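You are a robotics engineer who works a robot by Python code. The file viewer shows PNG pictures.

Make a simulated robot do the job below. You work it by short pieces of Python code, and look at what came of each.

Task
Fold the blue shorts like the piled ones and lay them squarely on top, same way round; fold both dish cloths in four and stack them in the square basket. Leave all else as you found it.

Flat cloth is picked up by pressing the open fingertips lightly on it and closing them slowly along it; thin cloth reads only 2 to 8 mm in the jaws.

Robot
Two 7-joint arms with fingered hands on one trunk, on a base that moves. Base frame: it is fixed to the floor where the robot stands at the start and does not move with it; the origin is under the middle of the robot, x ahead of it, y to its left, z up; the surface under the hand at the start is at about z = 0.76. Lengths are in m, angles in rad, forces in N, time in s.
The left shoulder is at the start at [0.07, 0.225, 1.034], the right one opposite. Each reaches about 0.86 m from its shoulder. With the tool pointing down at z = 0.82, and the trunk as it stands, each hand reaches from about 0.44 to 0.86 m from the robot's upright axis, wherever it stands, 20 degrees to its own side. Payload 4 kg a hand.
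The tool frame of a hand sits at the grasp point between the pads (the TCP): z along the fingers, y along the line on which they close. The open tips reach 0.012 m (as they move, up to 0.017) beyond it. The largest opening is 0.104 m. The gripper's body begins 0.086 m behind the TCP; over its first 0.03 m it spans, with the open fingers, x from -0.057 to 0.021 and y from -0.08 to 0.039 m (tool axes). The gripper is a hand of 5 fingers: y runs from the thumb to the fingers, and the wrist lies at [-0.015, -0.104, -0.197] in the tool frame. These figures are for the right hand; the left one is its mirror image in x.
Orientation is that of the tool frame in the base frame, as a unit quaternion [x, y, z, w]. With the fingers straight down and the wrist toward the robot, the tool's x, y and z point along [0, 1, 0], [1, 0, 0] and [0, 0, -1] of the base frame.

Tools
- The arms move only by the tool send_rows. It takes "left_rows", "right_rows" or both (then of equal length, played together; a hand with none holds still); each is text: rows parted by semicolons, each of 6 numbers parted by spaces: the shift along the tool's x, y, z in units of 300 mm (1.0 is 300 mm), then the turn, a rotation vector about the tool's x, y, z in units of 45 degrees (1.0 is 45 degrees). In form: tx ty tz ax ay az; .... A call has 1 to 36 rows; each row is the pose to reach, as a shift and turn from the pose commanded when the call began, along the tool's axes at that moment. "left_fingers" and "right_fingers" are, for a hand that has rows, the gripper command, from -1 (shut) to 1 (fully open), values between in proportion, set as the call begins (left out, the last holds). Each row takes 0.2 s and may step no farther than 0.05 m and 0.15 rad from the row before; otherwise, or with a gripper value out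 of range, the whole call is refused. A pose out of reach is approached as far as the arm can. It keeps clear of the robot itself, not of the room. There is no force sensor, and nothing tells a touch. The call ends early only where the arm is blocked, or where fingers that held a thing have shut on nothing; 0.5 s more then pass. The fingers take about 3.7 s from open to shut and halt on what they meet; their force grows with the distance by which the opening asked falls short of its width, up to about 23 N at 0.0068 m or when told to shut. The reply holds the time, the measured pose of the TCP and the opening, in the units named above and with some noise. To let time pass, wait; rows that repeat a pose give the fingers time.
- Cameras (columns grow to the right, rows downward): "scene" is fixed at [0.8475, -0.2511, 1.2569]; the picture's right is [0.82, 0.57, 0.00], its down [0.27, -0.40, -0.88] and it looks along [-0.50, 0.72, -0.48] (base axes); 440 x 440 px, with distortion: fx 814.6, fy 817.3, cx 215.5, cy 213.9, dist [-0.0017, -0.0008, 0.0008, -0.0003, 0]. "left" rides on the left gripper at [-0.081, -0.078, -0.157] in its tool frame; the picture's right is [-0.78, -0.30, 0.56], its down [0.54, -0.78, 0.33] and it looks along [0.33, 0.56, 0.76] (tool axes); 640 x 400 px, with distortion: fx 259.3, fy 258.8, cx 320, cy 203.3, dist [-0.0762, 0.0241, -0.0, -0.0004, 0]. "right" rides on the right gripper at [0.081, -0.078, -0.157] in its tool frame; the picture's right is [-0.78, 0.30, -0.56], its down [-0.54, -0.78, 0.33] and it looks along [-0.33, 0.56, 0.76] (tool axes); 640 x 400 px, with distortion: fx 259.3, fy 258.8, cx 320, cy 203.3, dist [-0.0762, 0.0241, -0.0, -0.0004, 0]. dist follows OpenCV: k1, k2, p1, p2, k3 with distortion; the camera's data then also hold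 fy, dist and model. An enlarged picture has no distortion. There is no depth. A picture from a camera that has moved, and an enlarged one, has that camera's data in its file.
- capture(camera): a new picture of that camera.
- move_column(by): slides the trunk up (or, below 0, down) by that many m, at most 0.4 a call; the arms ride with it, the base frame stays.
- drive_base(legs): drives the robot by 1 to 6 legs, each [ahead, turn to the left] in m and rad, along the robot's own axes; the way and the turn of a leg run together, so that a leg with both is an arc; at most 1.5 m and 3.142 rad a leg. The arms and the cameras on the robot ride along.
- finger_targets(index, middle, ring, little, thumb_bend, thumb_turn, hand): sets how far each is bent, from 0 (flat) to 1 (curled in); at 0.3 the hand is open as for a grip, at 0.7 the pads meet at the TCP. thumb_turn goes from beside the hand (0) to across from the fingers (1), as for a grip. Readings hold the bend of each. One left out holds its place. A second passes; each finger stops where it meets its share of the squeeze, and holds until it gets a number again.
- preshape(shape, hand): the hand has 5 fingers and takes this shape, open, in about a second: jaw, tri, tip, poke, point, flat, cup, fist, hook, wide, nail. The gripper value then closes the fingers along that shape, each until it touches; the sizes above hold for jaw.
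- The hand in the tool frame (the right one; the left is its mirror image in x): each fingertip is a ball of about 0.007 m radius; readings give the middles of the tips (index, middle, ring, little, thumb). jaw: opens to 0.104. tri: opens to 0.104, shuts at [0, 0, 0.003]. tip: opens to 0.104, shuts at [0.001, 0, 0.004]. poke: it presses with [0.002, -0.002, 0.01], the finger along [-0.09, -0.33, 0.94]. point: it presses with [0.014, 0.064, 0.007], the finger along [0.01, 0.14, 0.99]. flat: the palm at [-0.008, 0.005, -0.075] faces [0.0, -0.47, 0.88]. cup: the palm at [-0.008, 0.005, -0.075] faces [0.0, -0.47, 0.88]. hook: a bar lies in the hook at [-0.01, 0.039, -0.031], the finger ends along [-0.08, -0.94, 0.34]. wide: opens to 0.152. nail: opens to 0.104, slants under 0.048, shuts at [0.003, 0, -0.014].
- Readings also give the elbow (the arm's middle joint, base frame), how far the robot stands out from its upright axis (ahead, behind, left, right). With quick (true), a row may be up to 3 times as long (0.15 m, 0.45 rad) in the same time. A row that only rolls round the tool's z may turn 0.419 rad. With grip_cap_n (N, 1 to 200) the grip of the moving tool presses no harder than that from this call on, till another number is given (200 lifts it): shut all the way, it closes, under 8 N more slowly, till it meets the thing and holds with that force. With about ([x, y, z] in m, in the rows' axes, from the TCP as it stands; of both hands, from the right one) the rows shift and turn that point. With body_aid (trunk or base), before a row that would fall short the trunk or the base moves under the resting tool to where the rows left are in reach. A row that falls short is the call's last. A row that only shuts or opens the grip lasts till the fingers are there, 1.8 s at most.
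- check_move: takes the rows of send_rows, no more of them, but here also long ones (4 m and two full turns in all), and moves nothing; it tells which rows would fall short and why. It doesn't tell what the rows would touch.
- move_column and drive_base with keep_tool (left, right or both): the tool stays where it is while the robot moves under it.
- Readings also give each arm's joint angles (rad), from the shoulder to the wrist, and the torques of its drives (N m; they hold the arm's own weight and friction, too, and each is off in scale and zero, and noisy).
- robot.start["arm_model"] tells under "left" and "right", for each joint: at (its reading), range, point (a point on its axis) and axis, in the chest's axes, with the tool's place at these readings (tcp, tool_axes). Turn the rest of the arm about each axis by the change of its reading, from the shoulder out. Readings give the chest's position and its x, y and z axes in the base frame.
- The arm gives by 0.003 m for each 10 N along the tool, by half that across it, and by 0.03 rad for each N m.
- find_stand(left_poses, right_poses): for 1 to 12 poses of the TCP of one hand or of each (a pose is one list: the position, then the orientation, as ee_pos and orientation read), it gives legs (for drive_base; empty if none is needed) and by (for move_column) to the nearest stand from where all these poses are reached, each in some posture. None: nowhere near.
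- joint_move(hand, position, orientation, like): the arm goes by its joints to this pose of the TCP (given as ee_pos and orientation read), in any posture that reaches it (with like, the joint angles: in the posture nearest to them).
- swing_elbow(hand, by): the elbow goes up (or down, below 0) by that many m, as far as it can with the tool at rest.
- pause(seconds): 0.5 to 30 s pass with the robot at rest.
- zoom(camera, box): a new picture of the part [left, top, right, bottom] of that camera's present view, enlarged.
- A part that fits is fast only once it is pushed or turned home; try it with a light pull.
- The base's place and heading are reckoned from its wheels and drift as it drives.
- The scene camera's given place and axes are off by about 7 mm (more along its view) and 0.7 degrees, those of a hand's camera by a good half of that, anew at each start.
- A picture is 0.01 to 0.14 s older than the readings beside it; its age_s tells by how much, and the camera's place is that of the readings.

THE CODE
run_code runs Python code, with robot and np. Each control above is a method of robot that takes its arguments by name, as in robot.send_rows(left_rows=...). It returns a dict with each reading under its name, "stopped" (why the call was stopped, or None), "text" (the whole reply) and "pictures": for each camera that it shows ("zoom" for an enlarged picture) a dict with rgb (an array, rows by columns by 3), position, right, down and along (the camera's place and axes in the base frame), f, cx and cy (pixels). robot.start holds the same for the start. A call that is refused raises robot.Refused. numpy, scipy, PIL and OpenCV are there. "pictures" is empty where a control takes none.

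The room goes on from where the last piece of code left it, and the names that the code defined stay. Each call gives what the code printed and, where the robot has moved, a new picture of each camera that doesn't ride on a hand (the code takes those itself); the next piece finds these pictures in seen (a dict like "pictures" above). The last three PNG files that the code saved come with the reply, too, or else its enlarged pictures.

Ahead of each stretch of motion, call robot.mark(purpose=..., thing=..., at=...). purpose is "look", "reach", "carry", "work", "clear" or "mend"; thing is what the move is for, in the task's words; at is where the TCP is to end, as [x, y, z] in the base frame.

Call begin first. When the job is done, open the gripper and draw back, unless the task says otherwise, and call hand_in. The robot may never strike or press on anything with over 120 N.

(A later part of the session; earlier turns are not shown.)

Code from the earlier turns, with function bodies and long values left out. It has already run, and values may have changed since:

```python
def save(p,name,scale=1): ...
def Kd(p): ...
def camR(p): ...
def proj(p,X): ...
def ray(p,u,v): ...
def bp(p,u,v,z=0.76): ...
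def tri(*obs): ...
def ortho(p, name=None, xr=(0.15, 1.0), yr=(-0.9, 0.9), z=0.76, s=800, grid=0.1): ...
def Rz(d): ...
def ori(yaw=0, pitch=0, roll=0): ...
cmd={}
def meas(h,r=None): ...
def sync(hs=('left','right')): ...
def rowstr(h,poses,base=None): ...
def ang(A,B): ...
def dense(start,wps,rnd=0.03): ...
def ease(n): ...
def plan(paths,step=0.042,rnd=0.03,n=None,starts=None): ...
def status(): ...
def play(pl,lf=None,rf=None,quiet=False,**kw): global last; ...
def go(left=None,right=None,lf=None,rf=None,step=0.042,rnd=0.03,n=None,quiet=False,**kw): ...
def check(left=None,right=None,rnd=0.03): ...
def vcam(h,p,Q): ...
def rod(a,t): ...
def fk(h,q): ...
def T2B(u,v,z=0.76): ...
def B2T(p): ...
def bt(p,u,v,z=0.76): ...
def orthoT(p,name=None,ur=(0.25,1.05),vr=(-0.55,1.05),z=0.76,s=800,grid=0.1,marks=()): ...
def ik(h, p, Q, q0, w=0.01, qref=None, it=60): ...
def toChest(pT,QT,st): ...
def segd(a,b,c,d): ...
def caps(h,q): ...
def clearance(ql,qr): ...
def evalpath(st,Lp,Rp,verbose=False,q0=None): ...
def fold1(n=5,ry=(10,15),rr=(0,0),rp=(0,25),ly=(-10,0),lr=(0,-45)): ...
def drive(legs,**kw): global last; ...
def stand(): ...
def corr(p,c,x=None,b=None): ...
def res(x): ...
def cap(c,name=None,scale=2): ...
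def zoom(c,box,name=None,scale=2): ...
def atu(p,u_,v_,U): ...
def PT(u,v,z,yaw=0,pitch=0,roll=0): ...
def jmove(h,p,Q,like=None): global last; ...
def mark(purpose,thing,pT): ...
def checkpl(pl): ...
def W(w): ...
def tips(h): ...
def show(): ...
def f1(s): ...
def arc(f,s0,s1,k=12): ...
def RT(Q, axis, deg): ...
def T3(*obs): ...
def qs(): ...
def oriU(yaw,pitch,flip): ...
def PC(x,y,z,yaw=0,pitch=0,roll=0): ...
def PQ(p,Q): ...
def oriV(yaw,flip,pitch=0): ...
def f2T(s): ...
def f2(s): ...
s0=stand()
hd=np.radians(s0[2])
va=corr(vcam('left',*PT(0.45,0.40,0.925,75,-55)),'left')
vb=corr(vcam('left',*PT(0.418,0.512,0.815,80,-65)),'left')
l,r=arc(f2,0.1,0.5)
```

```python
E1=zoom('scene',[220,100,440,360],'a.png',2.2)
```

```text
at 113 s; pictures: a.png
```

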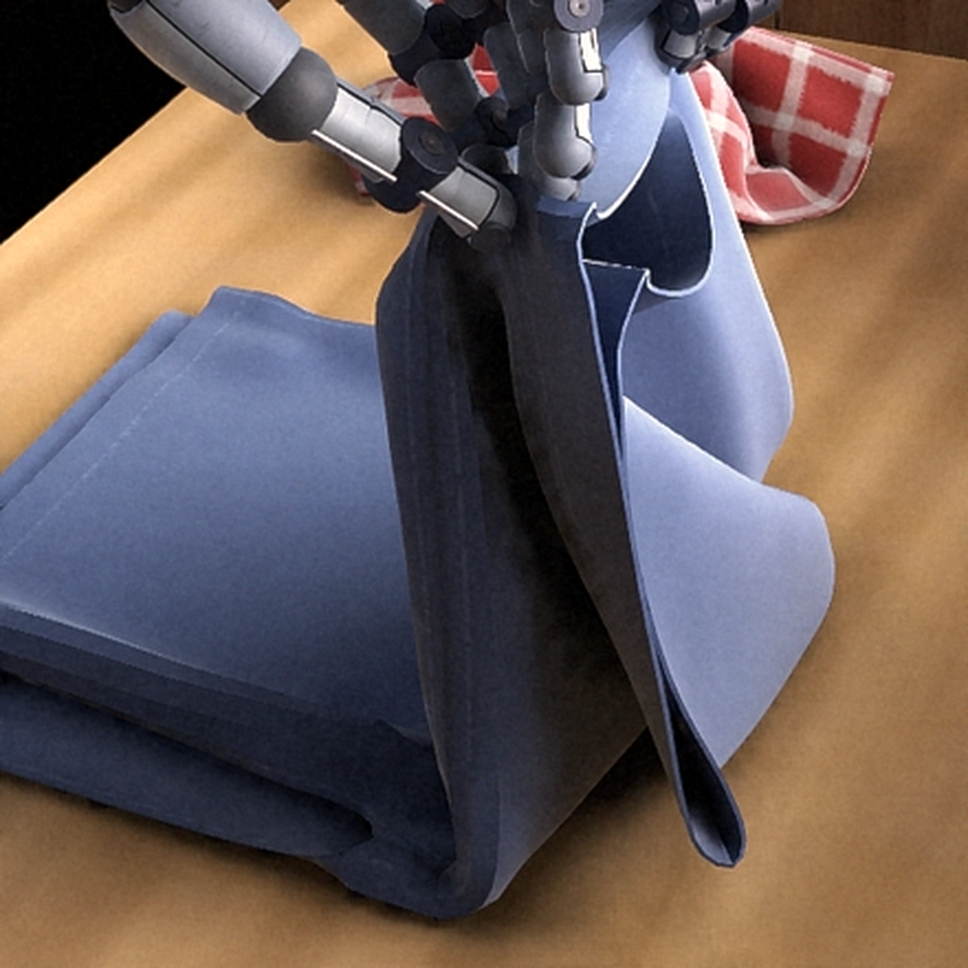

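```python
l,r=arc(f2,0.5,0.55,2)
go(left=l,right=r,rnd=0,quiet=True)
drive([[-0.26,0]],keep_tool='both')
l,r=arc(f2,0.55,0.9)
r_=check(left=l,right=r,rnd=0)
if 'every row is in reach' in r_['text']:
    go(left=l,right=r,rnd=0,step=0.035)
D1=cap('left','a.png',2); D2=cap('right','b.png',2); E1=zoom('scene',[100,120,400,380],'c.png',2.2)
```

```text
left [0.5146 0.4881 0.9597] err mm [0. 0. 0.] ang 0.000 w 0.0044 q [1.573, 0.548, -1.222, 1.07, 1.524, -1.011, -0.29] elb [0.076, 0.516, 1.04]
right [0.5376 0.33   0.9662] err mm [0. 0. 0.] ang 0.000 w 0.0019 q [1.765, 0.38, -1.662, 1.557, 0.773, -0.819, 0.271] elb [0.403, -0.114, 1.091]
t 120.4 base [-0.0811, 0.0123, 0.452] chest [-0.0811, 0.0151, 1.0323] stopped None
stand (np.float64(-0.0778), np.float64(0.0275), np.float64(17.0), np.float64(-0.0012))
every row is in reach
left fingertips at the last pose, as now bent (base frame): [[0.365, 0.445, 0.865], [0.367, 0.463, 0.865], [0.364, 0.479, 0.872], [0.36, 0.492, 0.886], [0.35, 0.456, 0.856]]
right fingertips at the last pose, as now bent (base frame): [[0.362, 0.314, 0.861], [0.369, 0.309, 0.876], [0.369, 0.297, 0.89], [0.361, 0.295, 0.907], [0.364, 0.298, 0.863]]
left [0.3524 0.4558 0.8598] err mm [ 2.  -0.9 -1.2] ang 0.003 w 0.0044 q [0.988, 1.203, -1.119, 2.053, 0.707, -0.379, 0.396] elb [-0.144, 0.57, 0.964]
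right [0.3615 0.2964 0.8625] err mm [ 1.6 -0.9 -0.7] ang 0.005 w 0.0019 q [1.497, 0.199, -1.96, 2.087, -0.222, -1.576, 0.677] elb [0.3939, -0.056, 1.0]
t 123.4 base [-0.0811, 0.0123, 0.452] chest [-0.081, 0.0152, 1.0314] stopped None
at 123 s; pictures: scene, a.png, b.png, c.png
```

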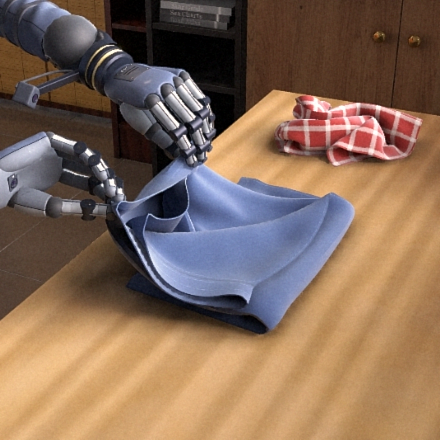

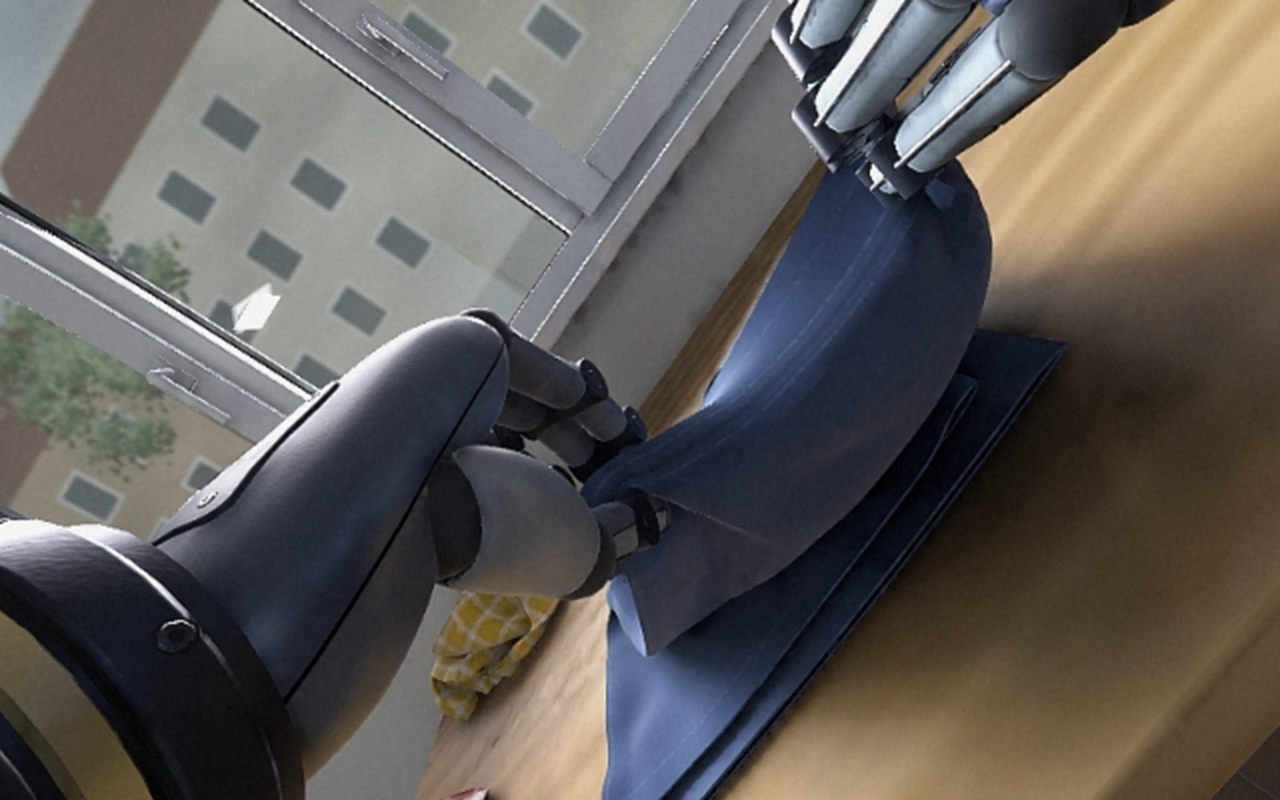

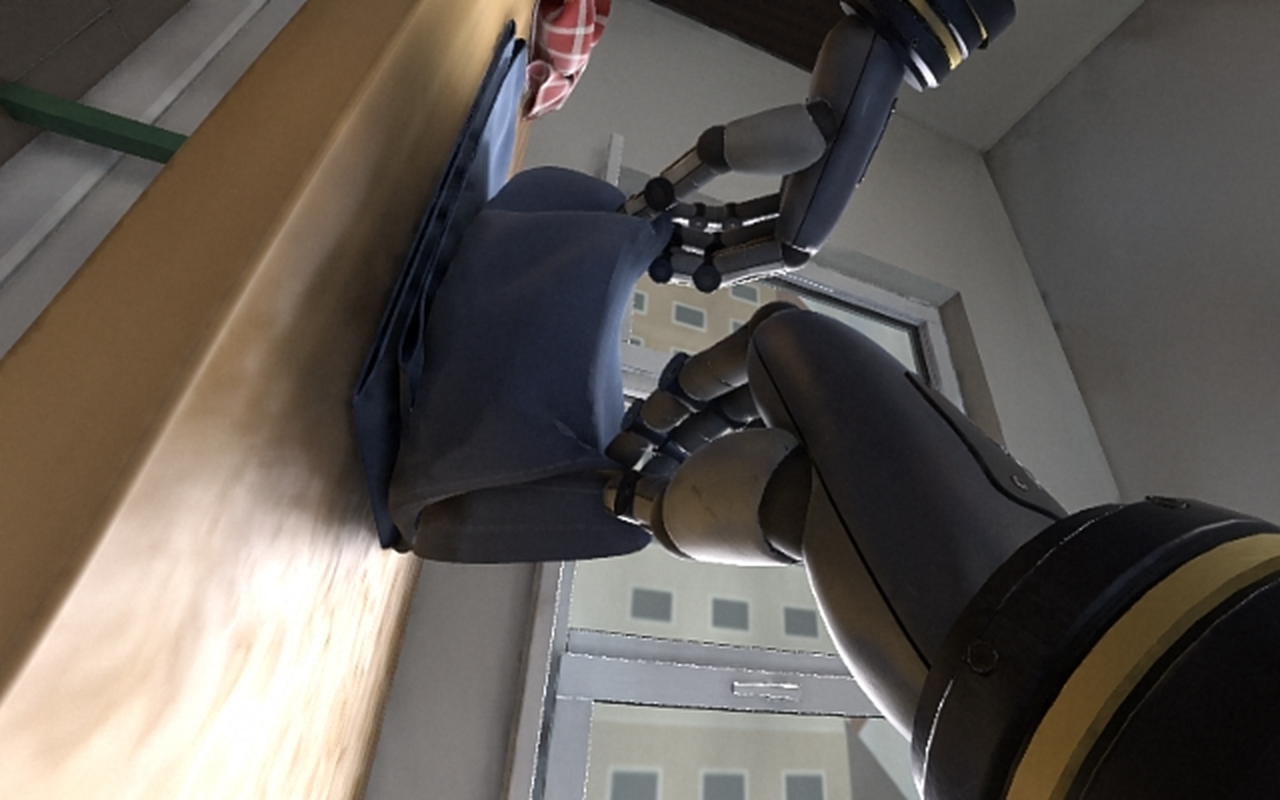

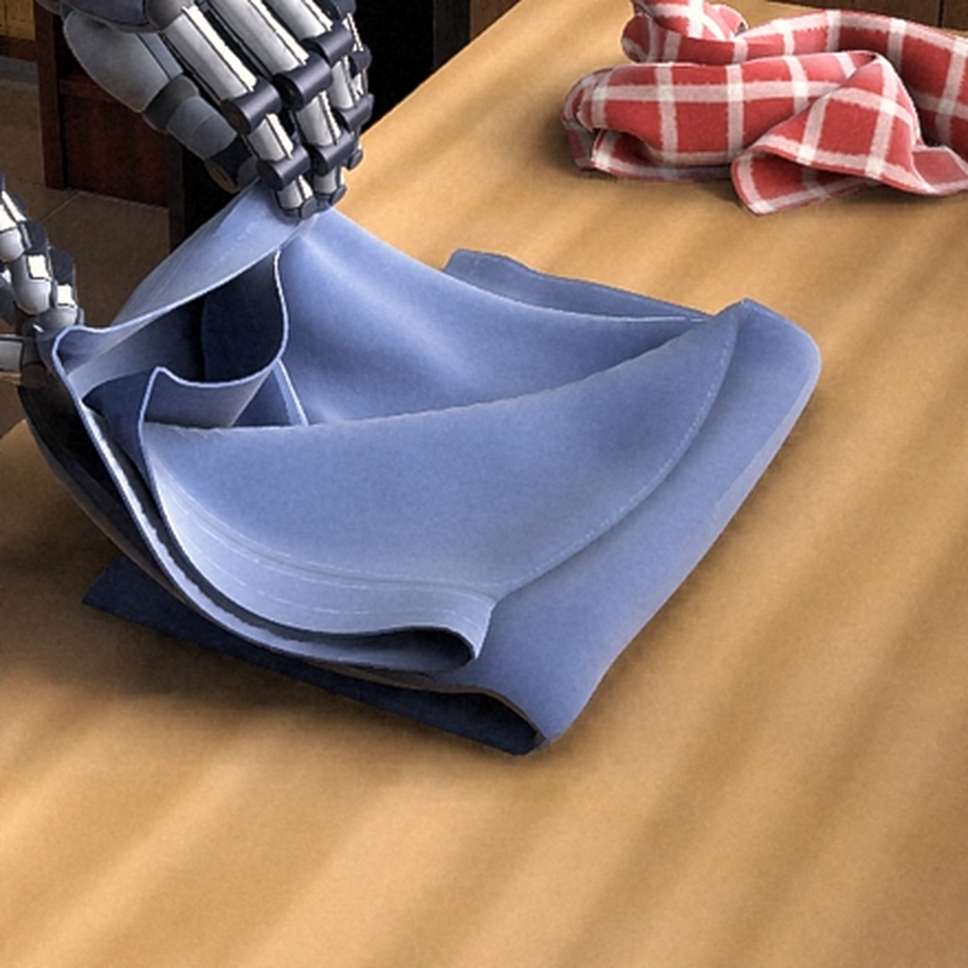

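```python
for n,(a,b),z in [('foldR',(552,742),0.772),('foldR low',(530,755),0.764),('foldL',(820,365),0.778),('hemR',(81,600),0.764),('flapcorner',(478,655),0.795),('flapband',(493,600),0.80)]:
    print(n,bt(E1,a/2.2,b/2.2,z))
orthoT(E1,'a.png',(0.3,0.7),(0.15,0.6),0.775,2000,0.05)
```

```text
foldR [0.5804 0.2391 0.772 ]
foldR low [0.573  0.2401 0.764 ]
foldL [0.5902 0.4995 0.778 ]
hemR [0.4025 0.2567 0.764 ]
flapcorner [0.5539 0.242  0.795 ]
flapband [0.5493 0.2652 0.8   ]
at 123 s; pictures: a.png
```

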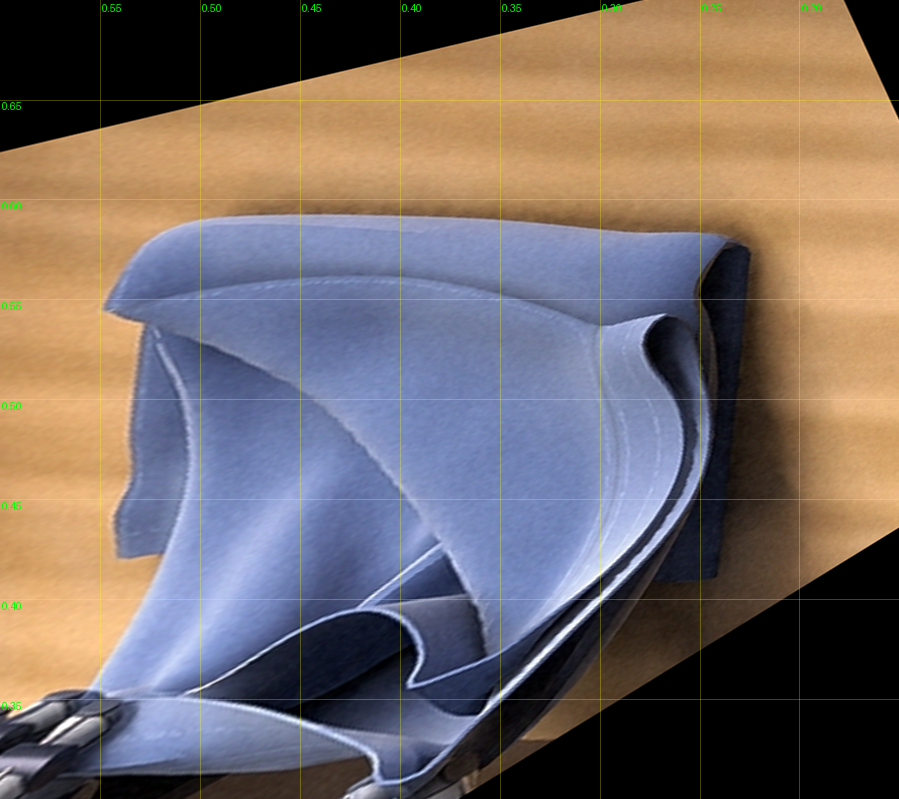

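```python
l=[PQ([0.405,0.399,0.806],oriV(-25,45))]; r=[PQ([0.392,0.238,0.812],oriV(75,75,2))]
check(left=l,right=r)
go(left=l,right=r,step=0.025)
go(left=[cmd['left']],n=5,lf=W(0.04),quiet=True)
l=[PQ([0.365,0.41,0.825],oriV(-25,42)),PQ([0.36,0.42,0.88],oriV(-25,25)),PT(0.47,0.36,0.91,-10,0,-10)]
check(left=l); go(left=l,lf=W(0.045))
D1=cap('left','a.png',2); D2=cap('right','b.png',1.5); E1=zoom('scene',[80,120,380,380],'c.png',2.2)
```

```text
every row is in reach
left fingertips at the last pose, as now bent (base frame): [[0.353, 0.445, 0.811], [0.355, 0.463, 0.812], [0.35, 0.479, 0.819], [0.345, 0.492, 0.832], [0.339, 0.456, 0.801]]
right fingertips at the last pose, as now bent (base frame): [[0.353, 0.313, 0.81], [0.36, 0.307, 0.825], [0.36, 0.296, 0.839], [0.352, 0.293, 0.856], [0.354, 0.297, 0.812]]
left [0.3402 0.4552 0.8053] err mm [ 1.8 -1.7 -0.7] ang 0.002 w 0.0044 q [0.504, 1.141, -0.803, 2.025, 0.218, -0.209, 0.618] elb [-0.17, 0.549, 0.908]
right [0.3528 0.2952 0.8119] err mm [ 2.3 -0.6 -0.1] ang 0.004 w 0.0019 q [1.354, 0.182, -2.009, 2.014, -0.365, -1.578, 0.686] elb [0.385, -0.054, 0.954]
t 124.7 base [-0.0811, 0.0123, 0.452] chest [-0.0811, 0.0151, 1.0332] stopped None
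every row is in reach
left fingertips at the last pose, as now bent (base frame): [[0.437, 0.42, 0.906], [0.438, 0.437, 0.904], [0.439, 0.454, 0.903], [0.441, 0.471, 0.914], [0.382, 0.427, 0.906]]
left [0.4103 0.4267 0.9094] err mm [ 1.7 -1.7 -0.6] ang 0.001 w 0.0449 q [1.438, 0.744, -1.162, 1.543, 1.419, -1.22, 0.347] elb [0.019, 0.548, 1.008]
right [0.3524 0.2948 0.8116] err mm [ 1.9 -1.  -0.4] ang 0.004 w 0.0019 q [1.353, 0.182, -2.009, 2.016, -0.365, -1.58, 0.686] elb [0.385, -0.054, 0.954]
t 129.0 base [-0.0811, 0.0123, 0.452] chest [-0.0811, 0.0152, 1.0332] stopped None
at 129 s; pictures: scene, a.png, b.png, c.png
```

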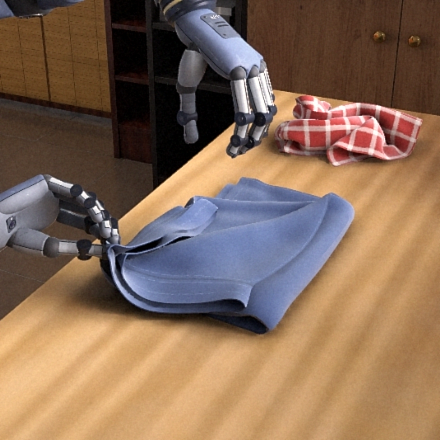

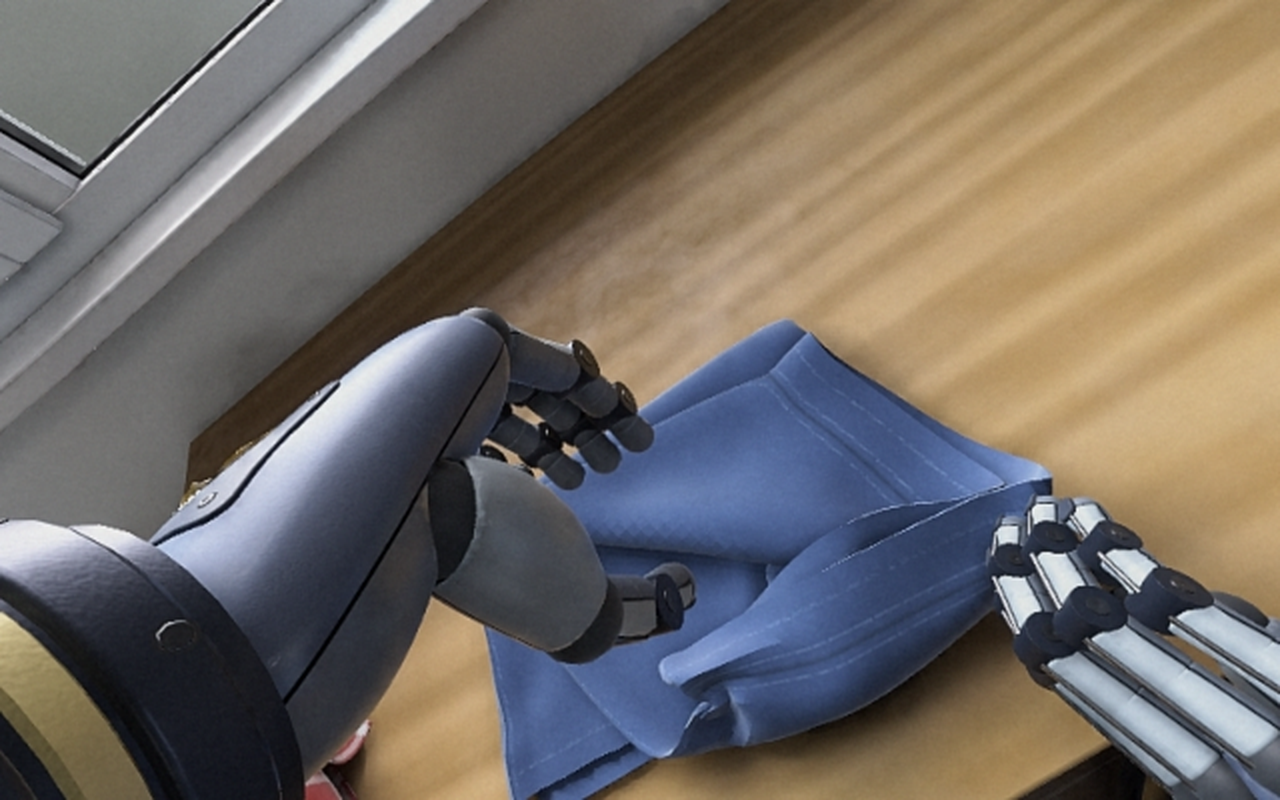

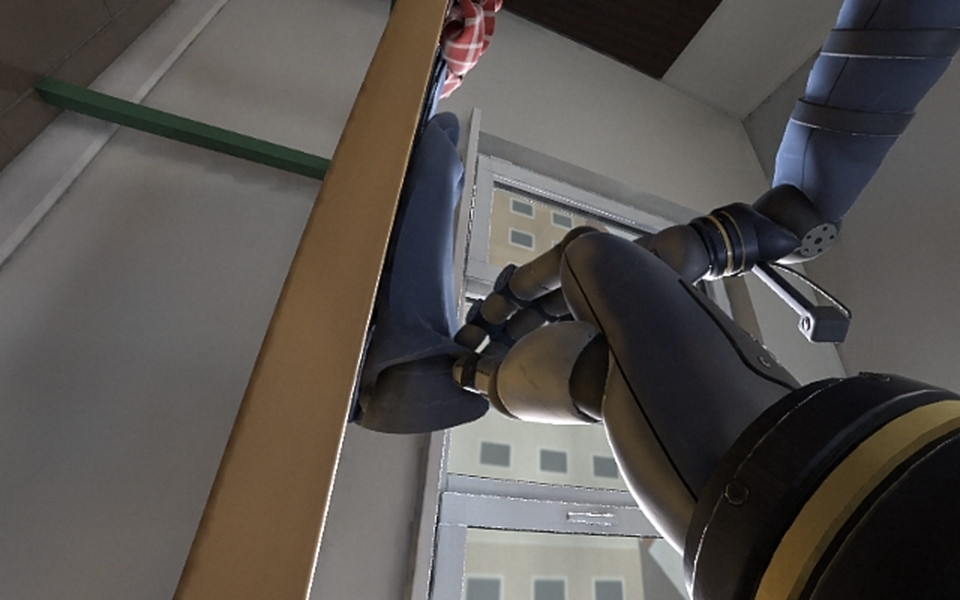

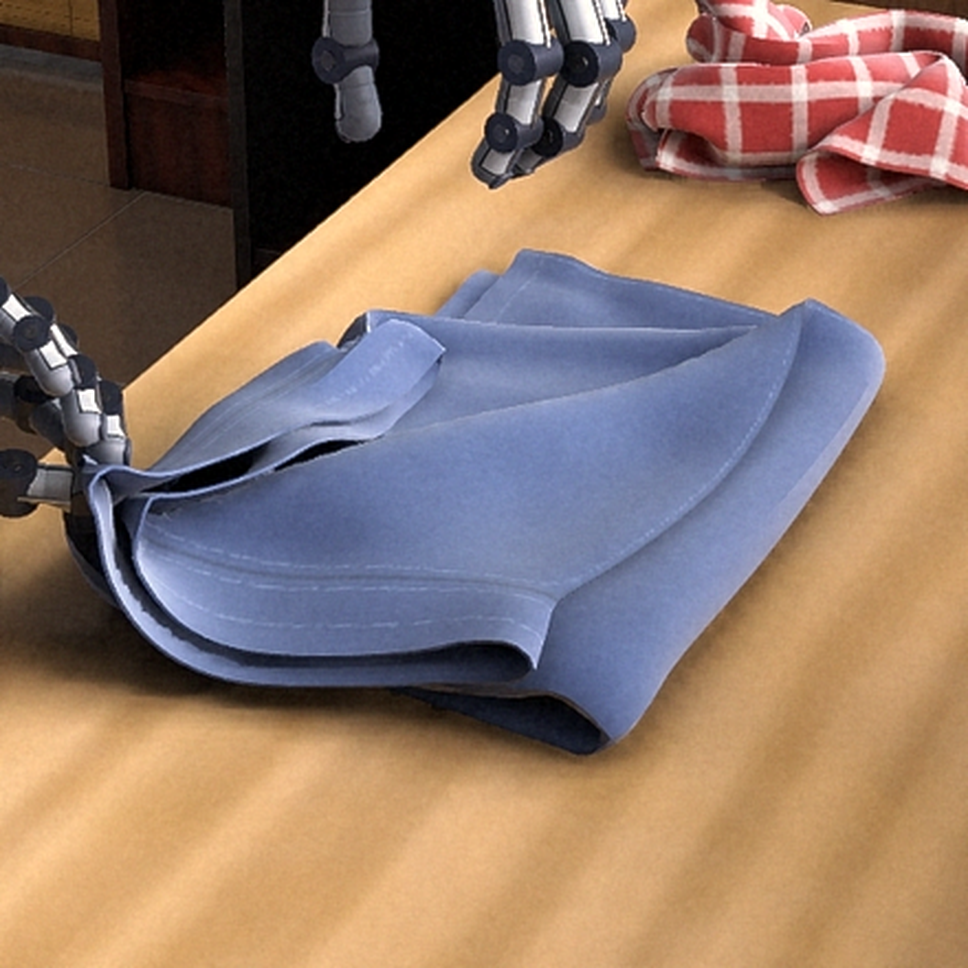

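```python
E2=zoom('left',[300,140,560,400],'a.png',2)
for n,a,b in [('curl corner',(660,668),(411,321)),('curl corner2',(660,668),(445,351)),('curl mid',(850,521),(275,463)),('flap corner',(808,333),(537,665)),('flap band',(768,374),(556,596)),('centre',(1003,486),(145,497)),('side tip',(668,757),(368,312))]:
    print(n,T3((D1,a[0]/2,a[1]/2),(E1,b[0]/2.2,b[1]/2.2)))
orthoT(D1,'b.png',(0.3,0.7),(0.15,0.6),0.79,2000,0.05)
```

```text
curl corner (array([0.4354, 0.4113, 0.8073]), np.float64(0.0054))
curl corner2 (array([0.4419, 0.42  , 0.7901]), np.float64(0.0017))
curl mid (array([0.4417, 0.2913, 0.8106]), np.float64(0.0058))
flap corner (array([0.5553, 0.2384, 0.7947]), np.float64(0.0017))
flap band (array([0.5472, 0.274 , 0.7965]), np.float64(0.002))
centre (array([0.4187, 0.2342, 0.8217]), np.float64(0.0002))
side tip (array([0.4026, 0.4359, 0.7909]), np.float64(0.0026))
at 129 s; pictures: a.png, b.png
```

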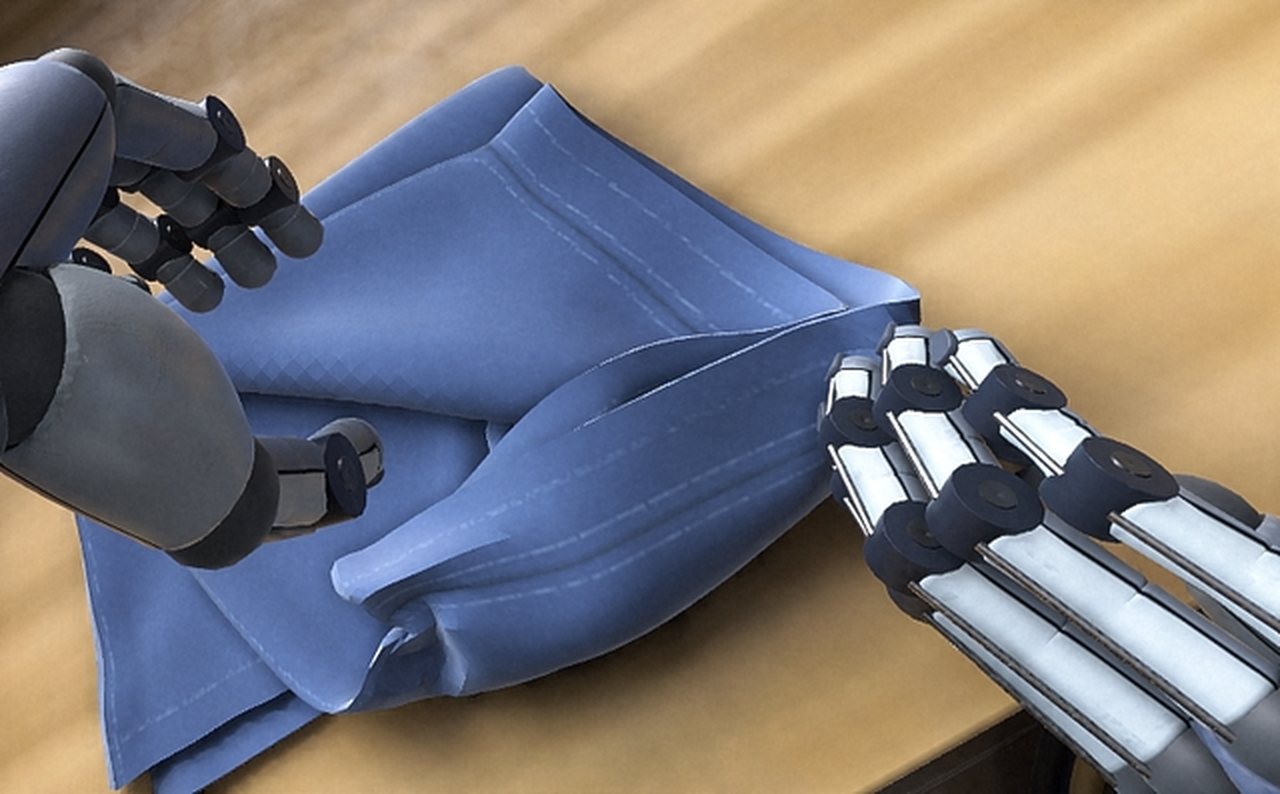

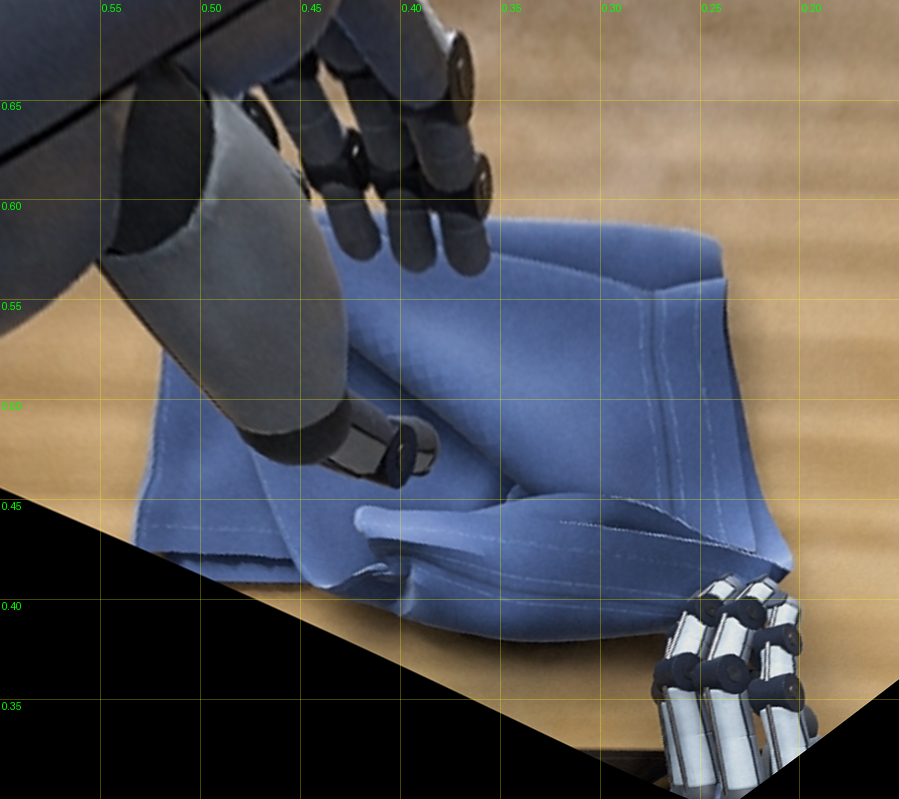

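```python
mark('mend','blue shorts',(0.32,0.385,0.782))
l1=[PT(0.478,0.385,0.84,-65),PT(0.475,0.385,0.791,-70)]
l2=[PT(0.44,0.385,0.787,-70),PT(0.38,0.385,0.784,-70),PT(0.318,0.385,0.782,-70)]
r2=[PQ([0.368,0.238,0.803],oriV(75,84,2))]
check(left=l1+l2,right=r2)
go(left=l1,step=0.03,quiet=True)
go(left=l2,right=r2,step=0.018,rnd=0.015)
D1=cap('left','a.png',1.5); E1=zoom('scene',[60,120,360,380],'c.png',2.2)
```

```text
every row is in reach
left fingertips at the last pose, as now bent (base frame): [[0.265, 0.4, 0.777], [0.28, 0.408, 0.778], [0.296, 0.416, 0.78], [0.31, 0.421, 0.794], [0.242, 0.455, 0.778]]
right fingertips at the last pose, as now bent (base frame): [[0.329, 0.309, 0.801], [0.334, 0.303, 0.817], [0.332, 0.291, 0.831], [0.321, 0.289, 0.846], [0.331, 0.294, 0.804]]
left [0.2565 0.4276 0.7816] err mm [ 1.9 -2.  -0.4] ang 0.004 w 0.0451 q [1.07, 1.03, -1.072, 1.756, 1.841, -1.262, -0.93] elb [-0.088, 0.567, 0.952]
right [0.3286 0.2913 0.8029] err mm [ 1.9 -0.8 -0.1] ang 0.004 w 0.0019 q [1.159, 0.175, -1.976, 1.972, -0.646, -1.616, 0.504] elb [0.365, -0.061, 0.893]
t 134.9 base [-0.0811, 0.0123, 0.452] chest [-0.0812, 0.0152, 1.0322] stopped None
at 136 s; pictures: scene, a.png, c.png
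```

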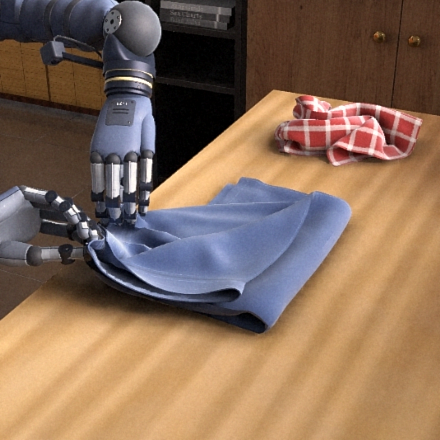

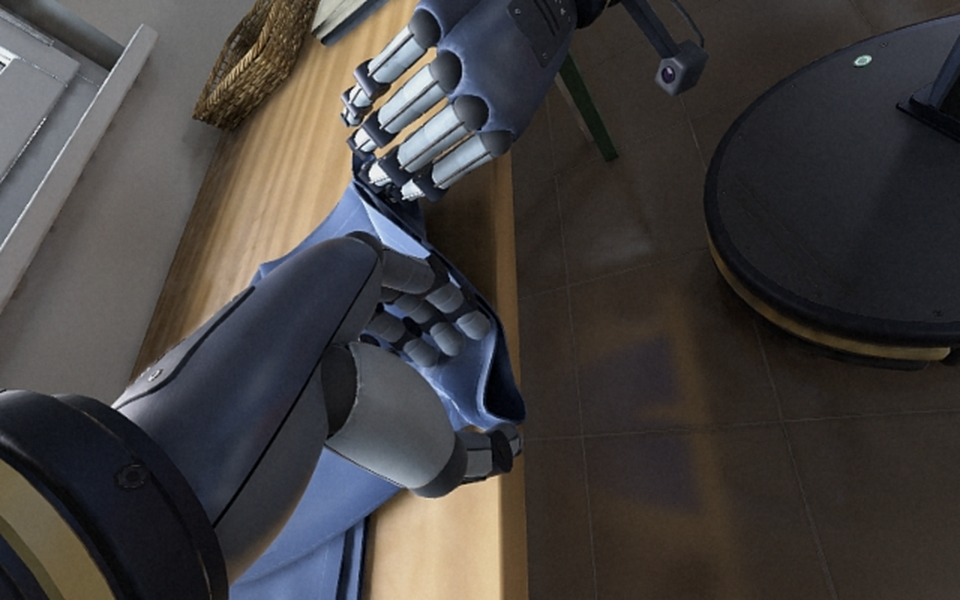

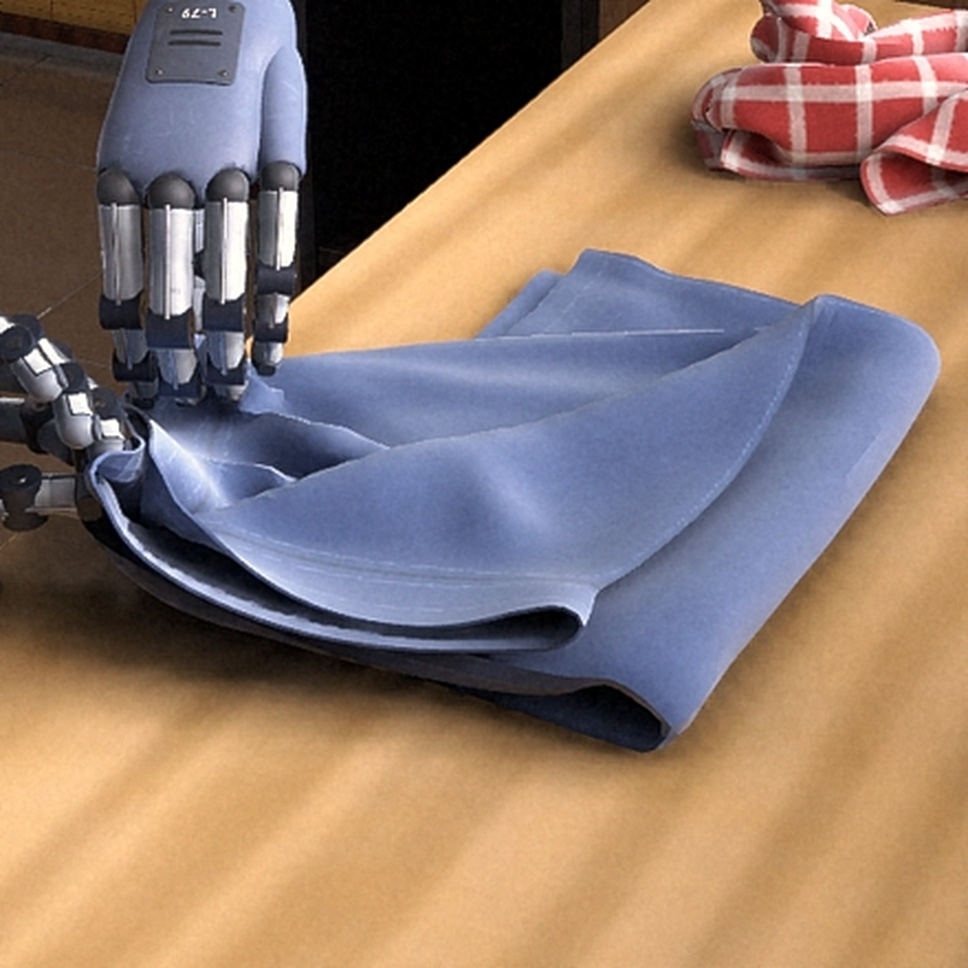

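```python
l=[PT(0.305,0.387,0.80,-70),PT(0.32,0.39,0.85,-60),PT(0.46,0.37,0.91,-15,0,-10)]
check(left=l); go(left=l,lf=W(0.045))
D1=cap('left','a.png',2); E1=zoom('scene',[60,120,360,380],'c.png',2.2)
orthoT(D1,'b.png',(0.25,0.65),(0.15,0.6),0.785,2000,0.05)
```

```text
every row is in reach
left fingertips at the last pose, as now bent (base frame): [[0.428, 0.426, 0.906], [0.429, 0.442, 0.904], [0.432, 0.459, 0.903], [0.436, 0.476, 0.914], [0.369, 0.438, 0.906]]
left [0.3994 0.4354 0.9094] err mm [ 2.2 -1.3 -0.6] ang 0.003 w 0.0457 q [1.405, 0.763, -1.105, 1.529, 1.473, -1.25, 0.215] elb [0.012, 0.55, 1.0]
right [0.3289 0.2914 0.8027] err mm [ 2.2 -0.7 -0.3] ang 0.004 w 0.0019 q [1.159, 0.175, -1.976, 1.972, -0.646, -1.616, 0.504] elb [0.365, -0.061, 0.893]
t 141.8 base [-0.0811, 0.0123, 0.452] chest [-0.081, 0.0151, 1.032] stopped None
at 143 s; pictures: scene, a.png, c.png, b.png
```

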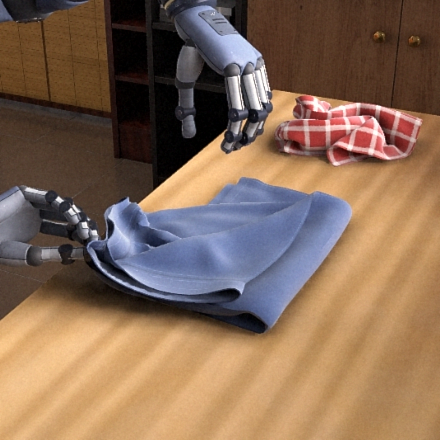

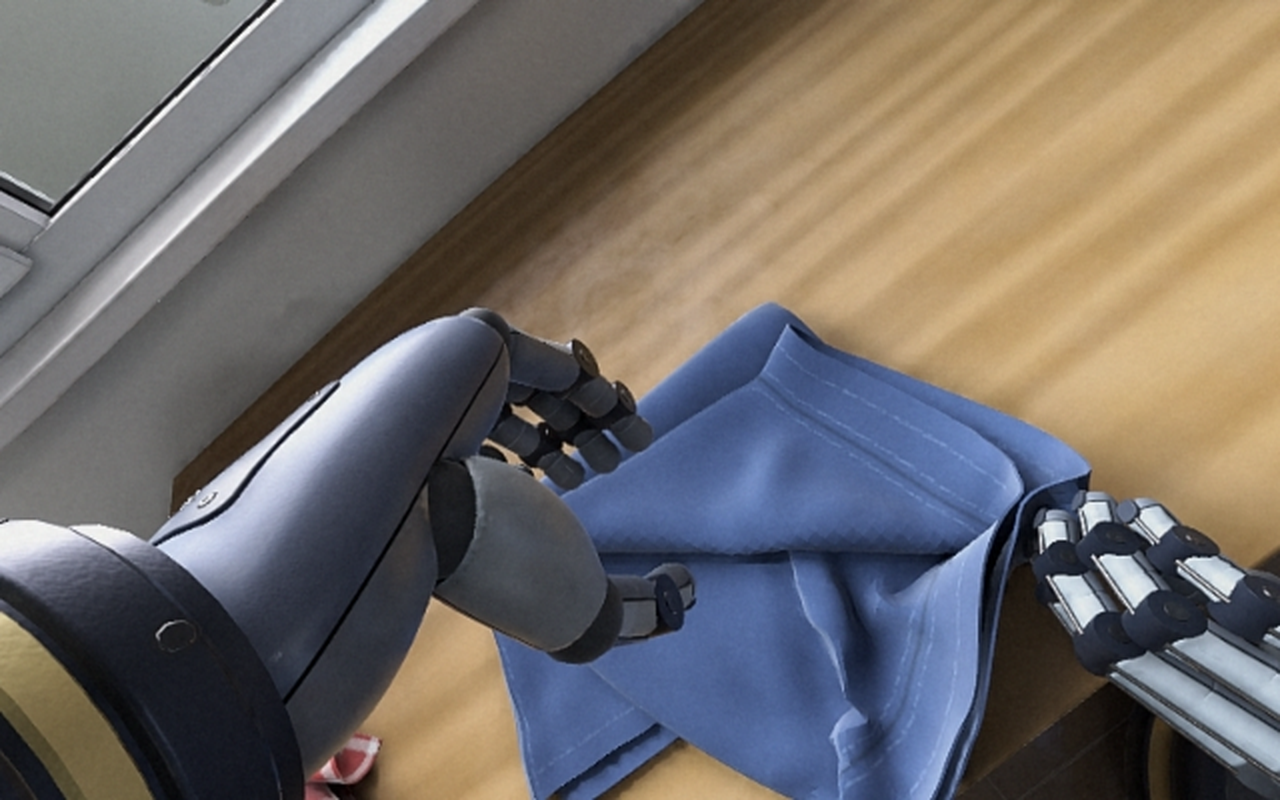

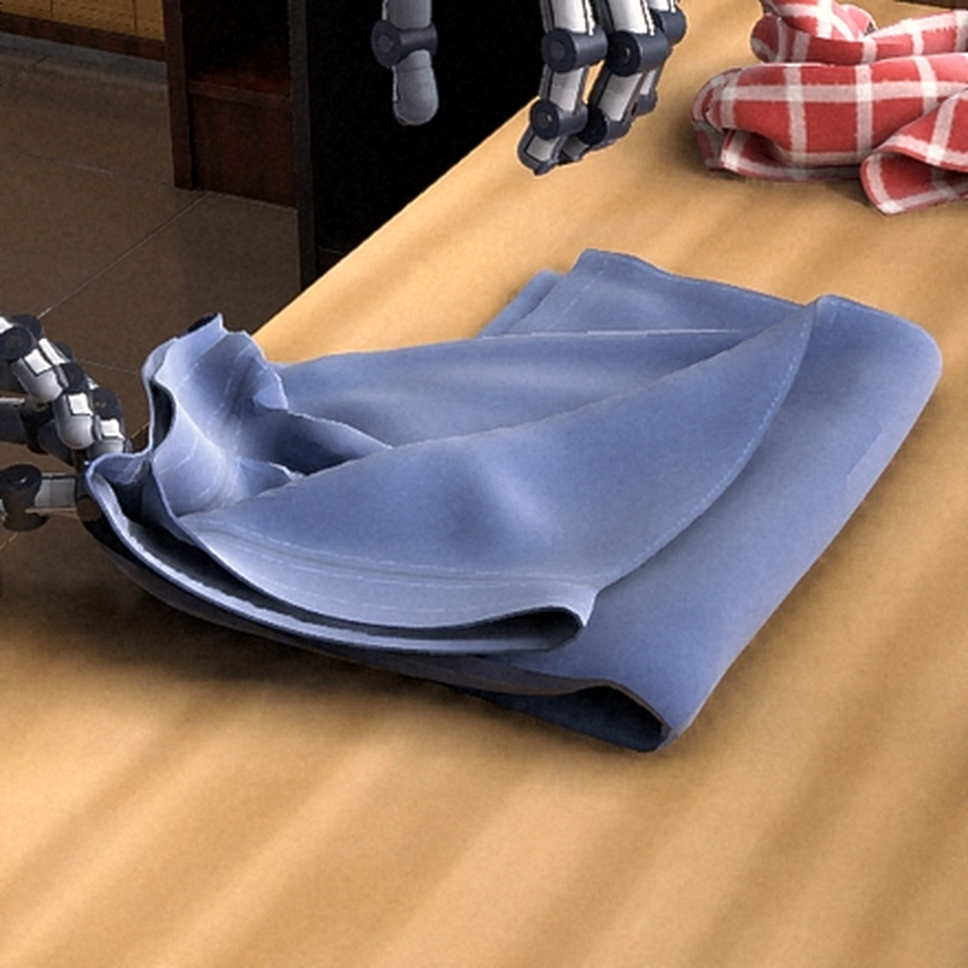

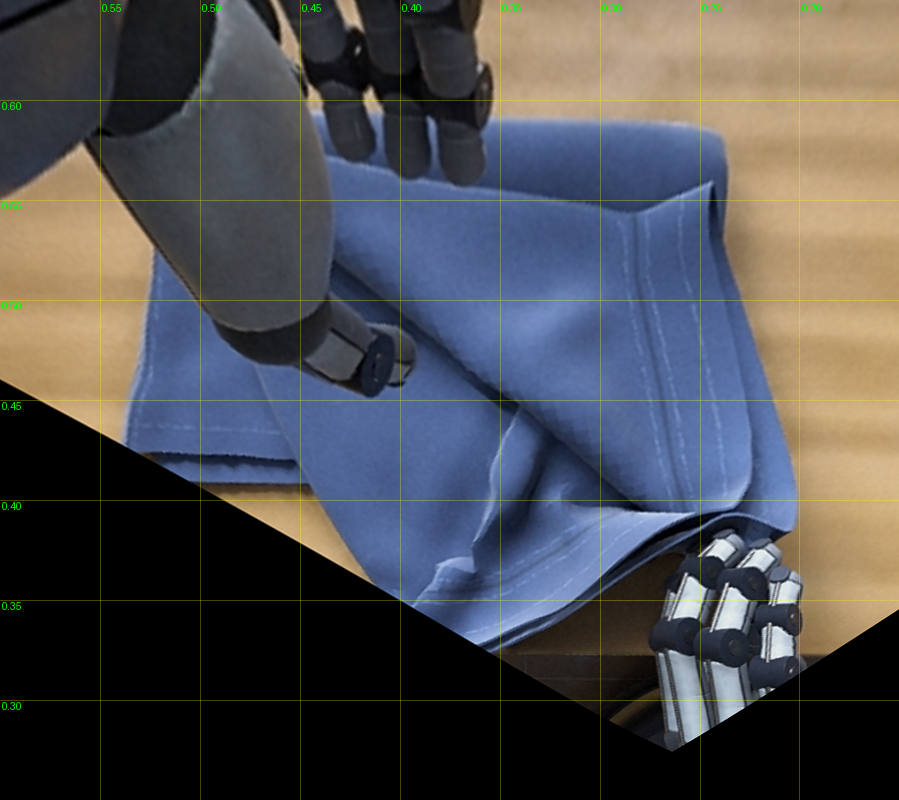

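```python
print(T3((D1,393.5,162.5),(E1,581/2.2,637/2.2)),T3((D1,380,187.5),(E1,597/2.2,590/2.2)),bt(E1,660/2.2,745/2.2,0.763))
mark('mend','blue shorts',(0.538,0.268,0.793))
l=[PT(0.535,0.272,0.84,-30,-3),PT(0.538,0.268,0.793,-30,-3)]
check(left=l); go(left=l,step=0.03)
E2=zoom('scene',[180,220,320,360],'a.png',1.6); D1=zoom('left',[260,160,440,340],'b.png',1.5)
```

```text
(array([0.5463, 0.2472, 0.7978]), np.float64(0.0034)) (array([0.5363, 0.2813, 0.7915]), np.float64(0.0022)) [0.5709 0.2462 0.763 ]
every row is in reach
left fingertips at the last pose, as now bent (base frame): [[0.518, 0.33, 0.787], [0.523, 0.347, 0.788], [0.53, 0.362, 0.79], [0.538, 0.375, 0.803], [0.464, 0.357, 0.791]]
left [0.4926 0.3467 0.7929] err mm [ 2.5 -1.3 -0.1] ang 0.003 w 0.0457 q [1.33, 0.379, -1.262, 1.215, 1.307, -1.098, -0.045] elb [0.112, 0.476, 0.964]
right [0.3288 0.2914 0.8027] err mm [ 2.1 -0.7 -0.3] ang 0.004 w 0.0019 q [1.157, 0.175, -1.976, 1.97, -0.646, -1.616, 0.506] elb [0.365, -0.061, 0.894]
t 145.2 base [-0.0811, 0.0123, 0.452] chest [-0.0812, 0.0151, 1.0326] stopped None
at 145 s; pictures: scene, a.png, b.png
```

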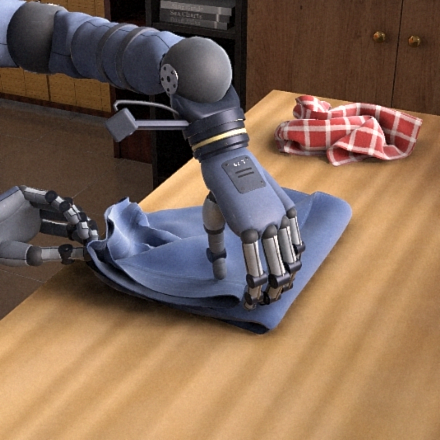

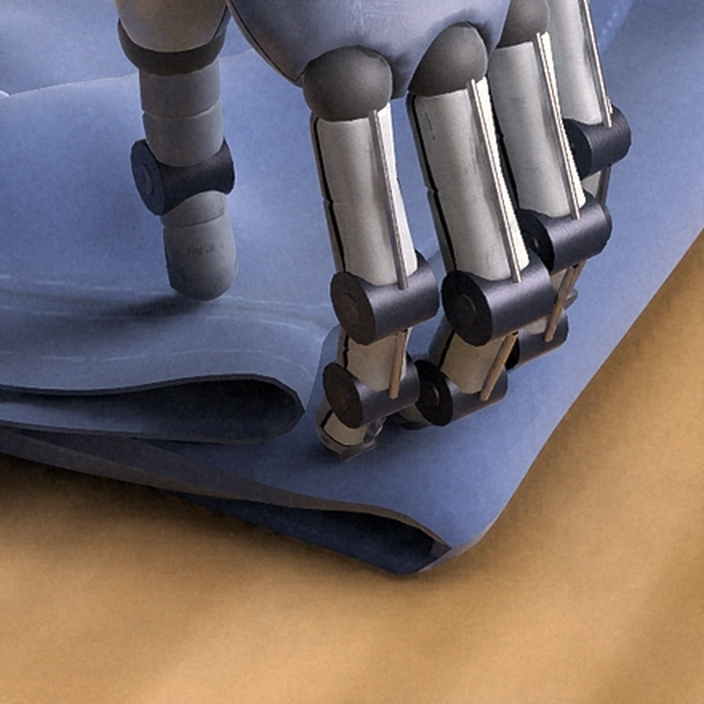

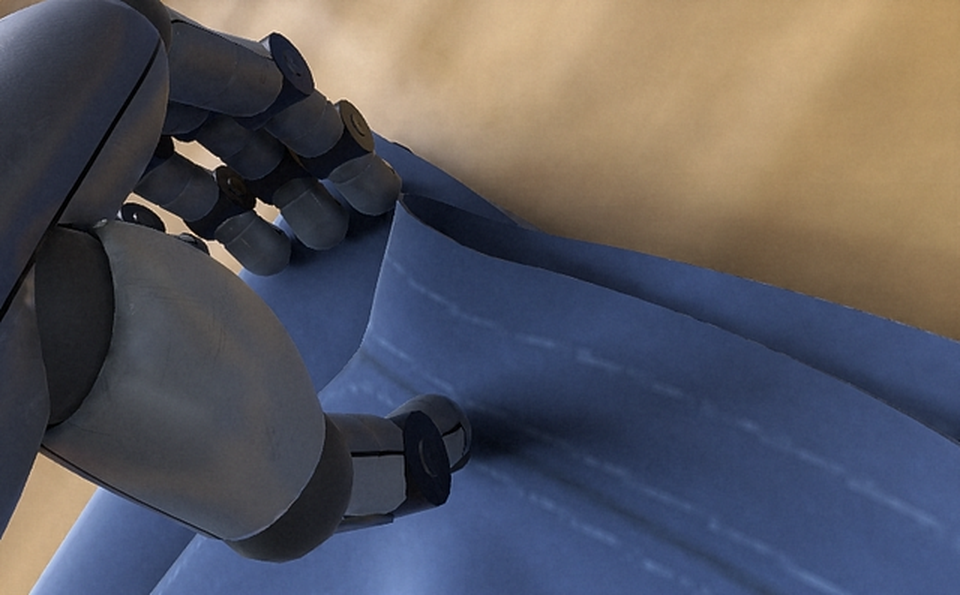

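```python
go(left=[PT(0.53,0.276,0.791,-30,-1)],n=8,lf=-1,grip_cap_n=12)
go(left=[PT(0.522,0.283,0.825,-32,0)],step=0.02)
show()
E2=zoom('scene',[120,170,330,360],'a.png',2); D1=zoom('left',[260,160,440,340],'b.png',1.5)
```

```text
left [0.4833 0.3531 0.7906] err mm [ 2.4 -1.6 -0.4] ang 0.002 w 0.0026 q [1.302, 0.435, -1.25, 1.286, 1.297, -1.066, -0.035] elb [0.097, 0.488, 0.957]
right [0.3288 0.2915 0.8027] err mm [ 2.1 -0.6 -0.3] ang 0.004 w 0.0019 q [1.157, 0.175, -1.976, 1.97, -0.646, -1.616, 0.506] elb [0.365, -0.061, 0.894]
t 147.2 base [-0.0811, 0.0123, 0.452] chest [-0.0811, 0.0152, 1.0326] stopped None
left [0.4736 0.3591 0.8248] err mm [ 1.7 -1.3 -0.2] ang 0.003 w 0.0 q [1.354, 0.478, -1.239, 1.333, 1.367, -1.101, -0.061] elb [0.089, 0.499, 0.974]
right [0.3288 0.2914 0.8028] err mm [ 2.1 -0.7 -0.2] ang 0.004 w 0.0019 q [1.159, 0.175, -1.976, 1.972, -0.646, -1.616, 0.504] elb [0.365, -0.0609, 0.893]
t 148.3 base [-0.0811, 0.0123, 0.452] chest [-0.0811, 0.0151, 1.0321] stopped None
left T [0.5235 0.2815 0.8248] w 0.0 bend [0.67, 0.7, 0.72, 0.72, 0.7, 1.0] tq [18.18, 0.47, 6.9, 1.51, 0.08, 0.6, 0.01]
   tips [[-0.0089, 0.0058, 0.0047], [0.0109, 0.005, 0.0049], [0.028, 0.0002, -0.0004], [0.0429, 0.0021, -0.0118], [-0.0019, -0.0096, 0.0034]]
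   tipz [0.8131 0.8129 0.8182 0.8295 0.8144]
right T [0.3699 0.237  0.8028] w 0.0019 bend [0.63, 0.63, 0.7, 0.7, 0.7, 1.0] tq [18.03, -1.77, 7.53, 1.69, -1.12, -0.34, 0.18]
   tips [[0.0048, 0.0169, 0.0036], [-0.0123, 0.0137, 0.006], [-0.028, 0.0084, 0.0002], [-0.0423, 0.0095, -0.0119], [-0.0012, 0.0018, 0.0021]]
   tipz [0.7952 0.8106 0.8249 0.8401 0.7972]
at 148 s; pictures: scene, a.png, b.png
```

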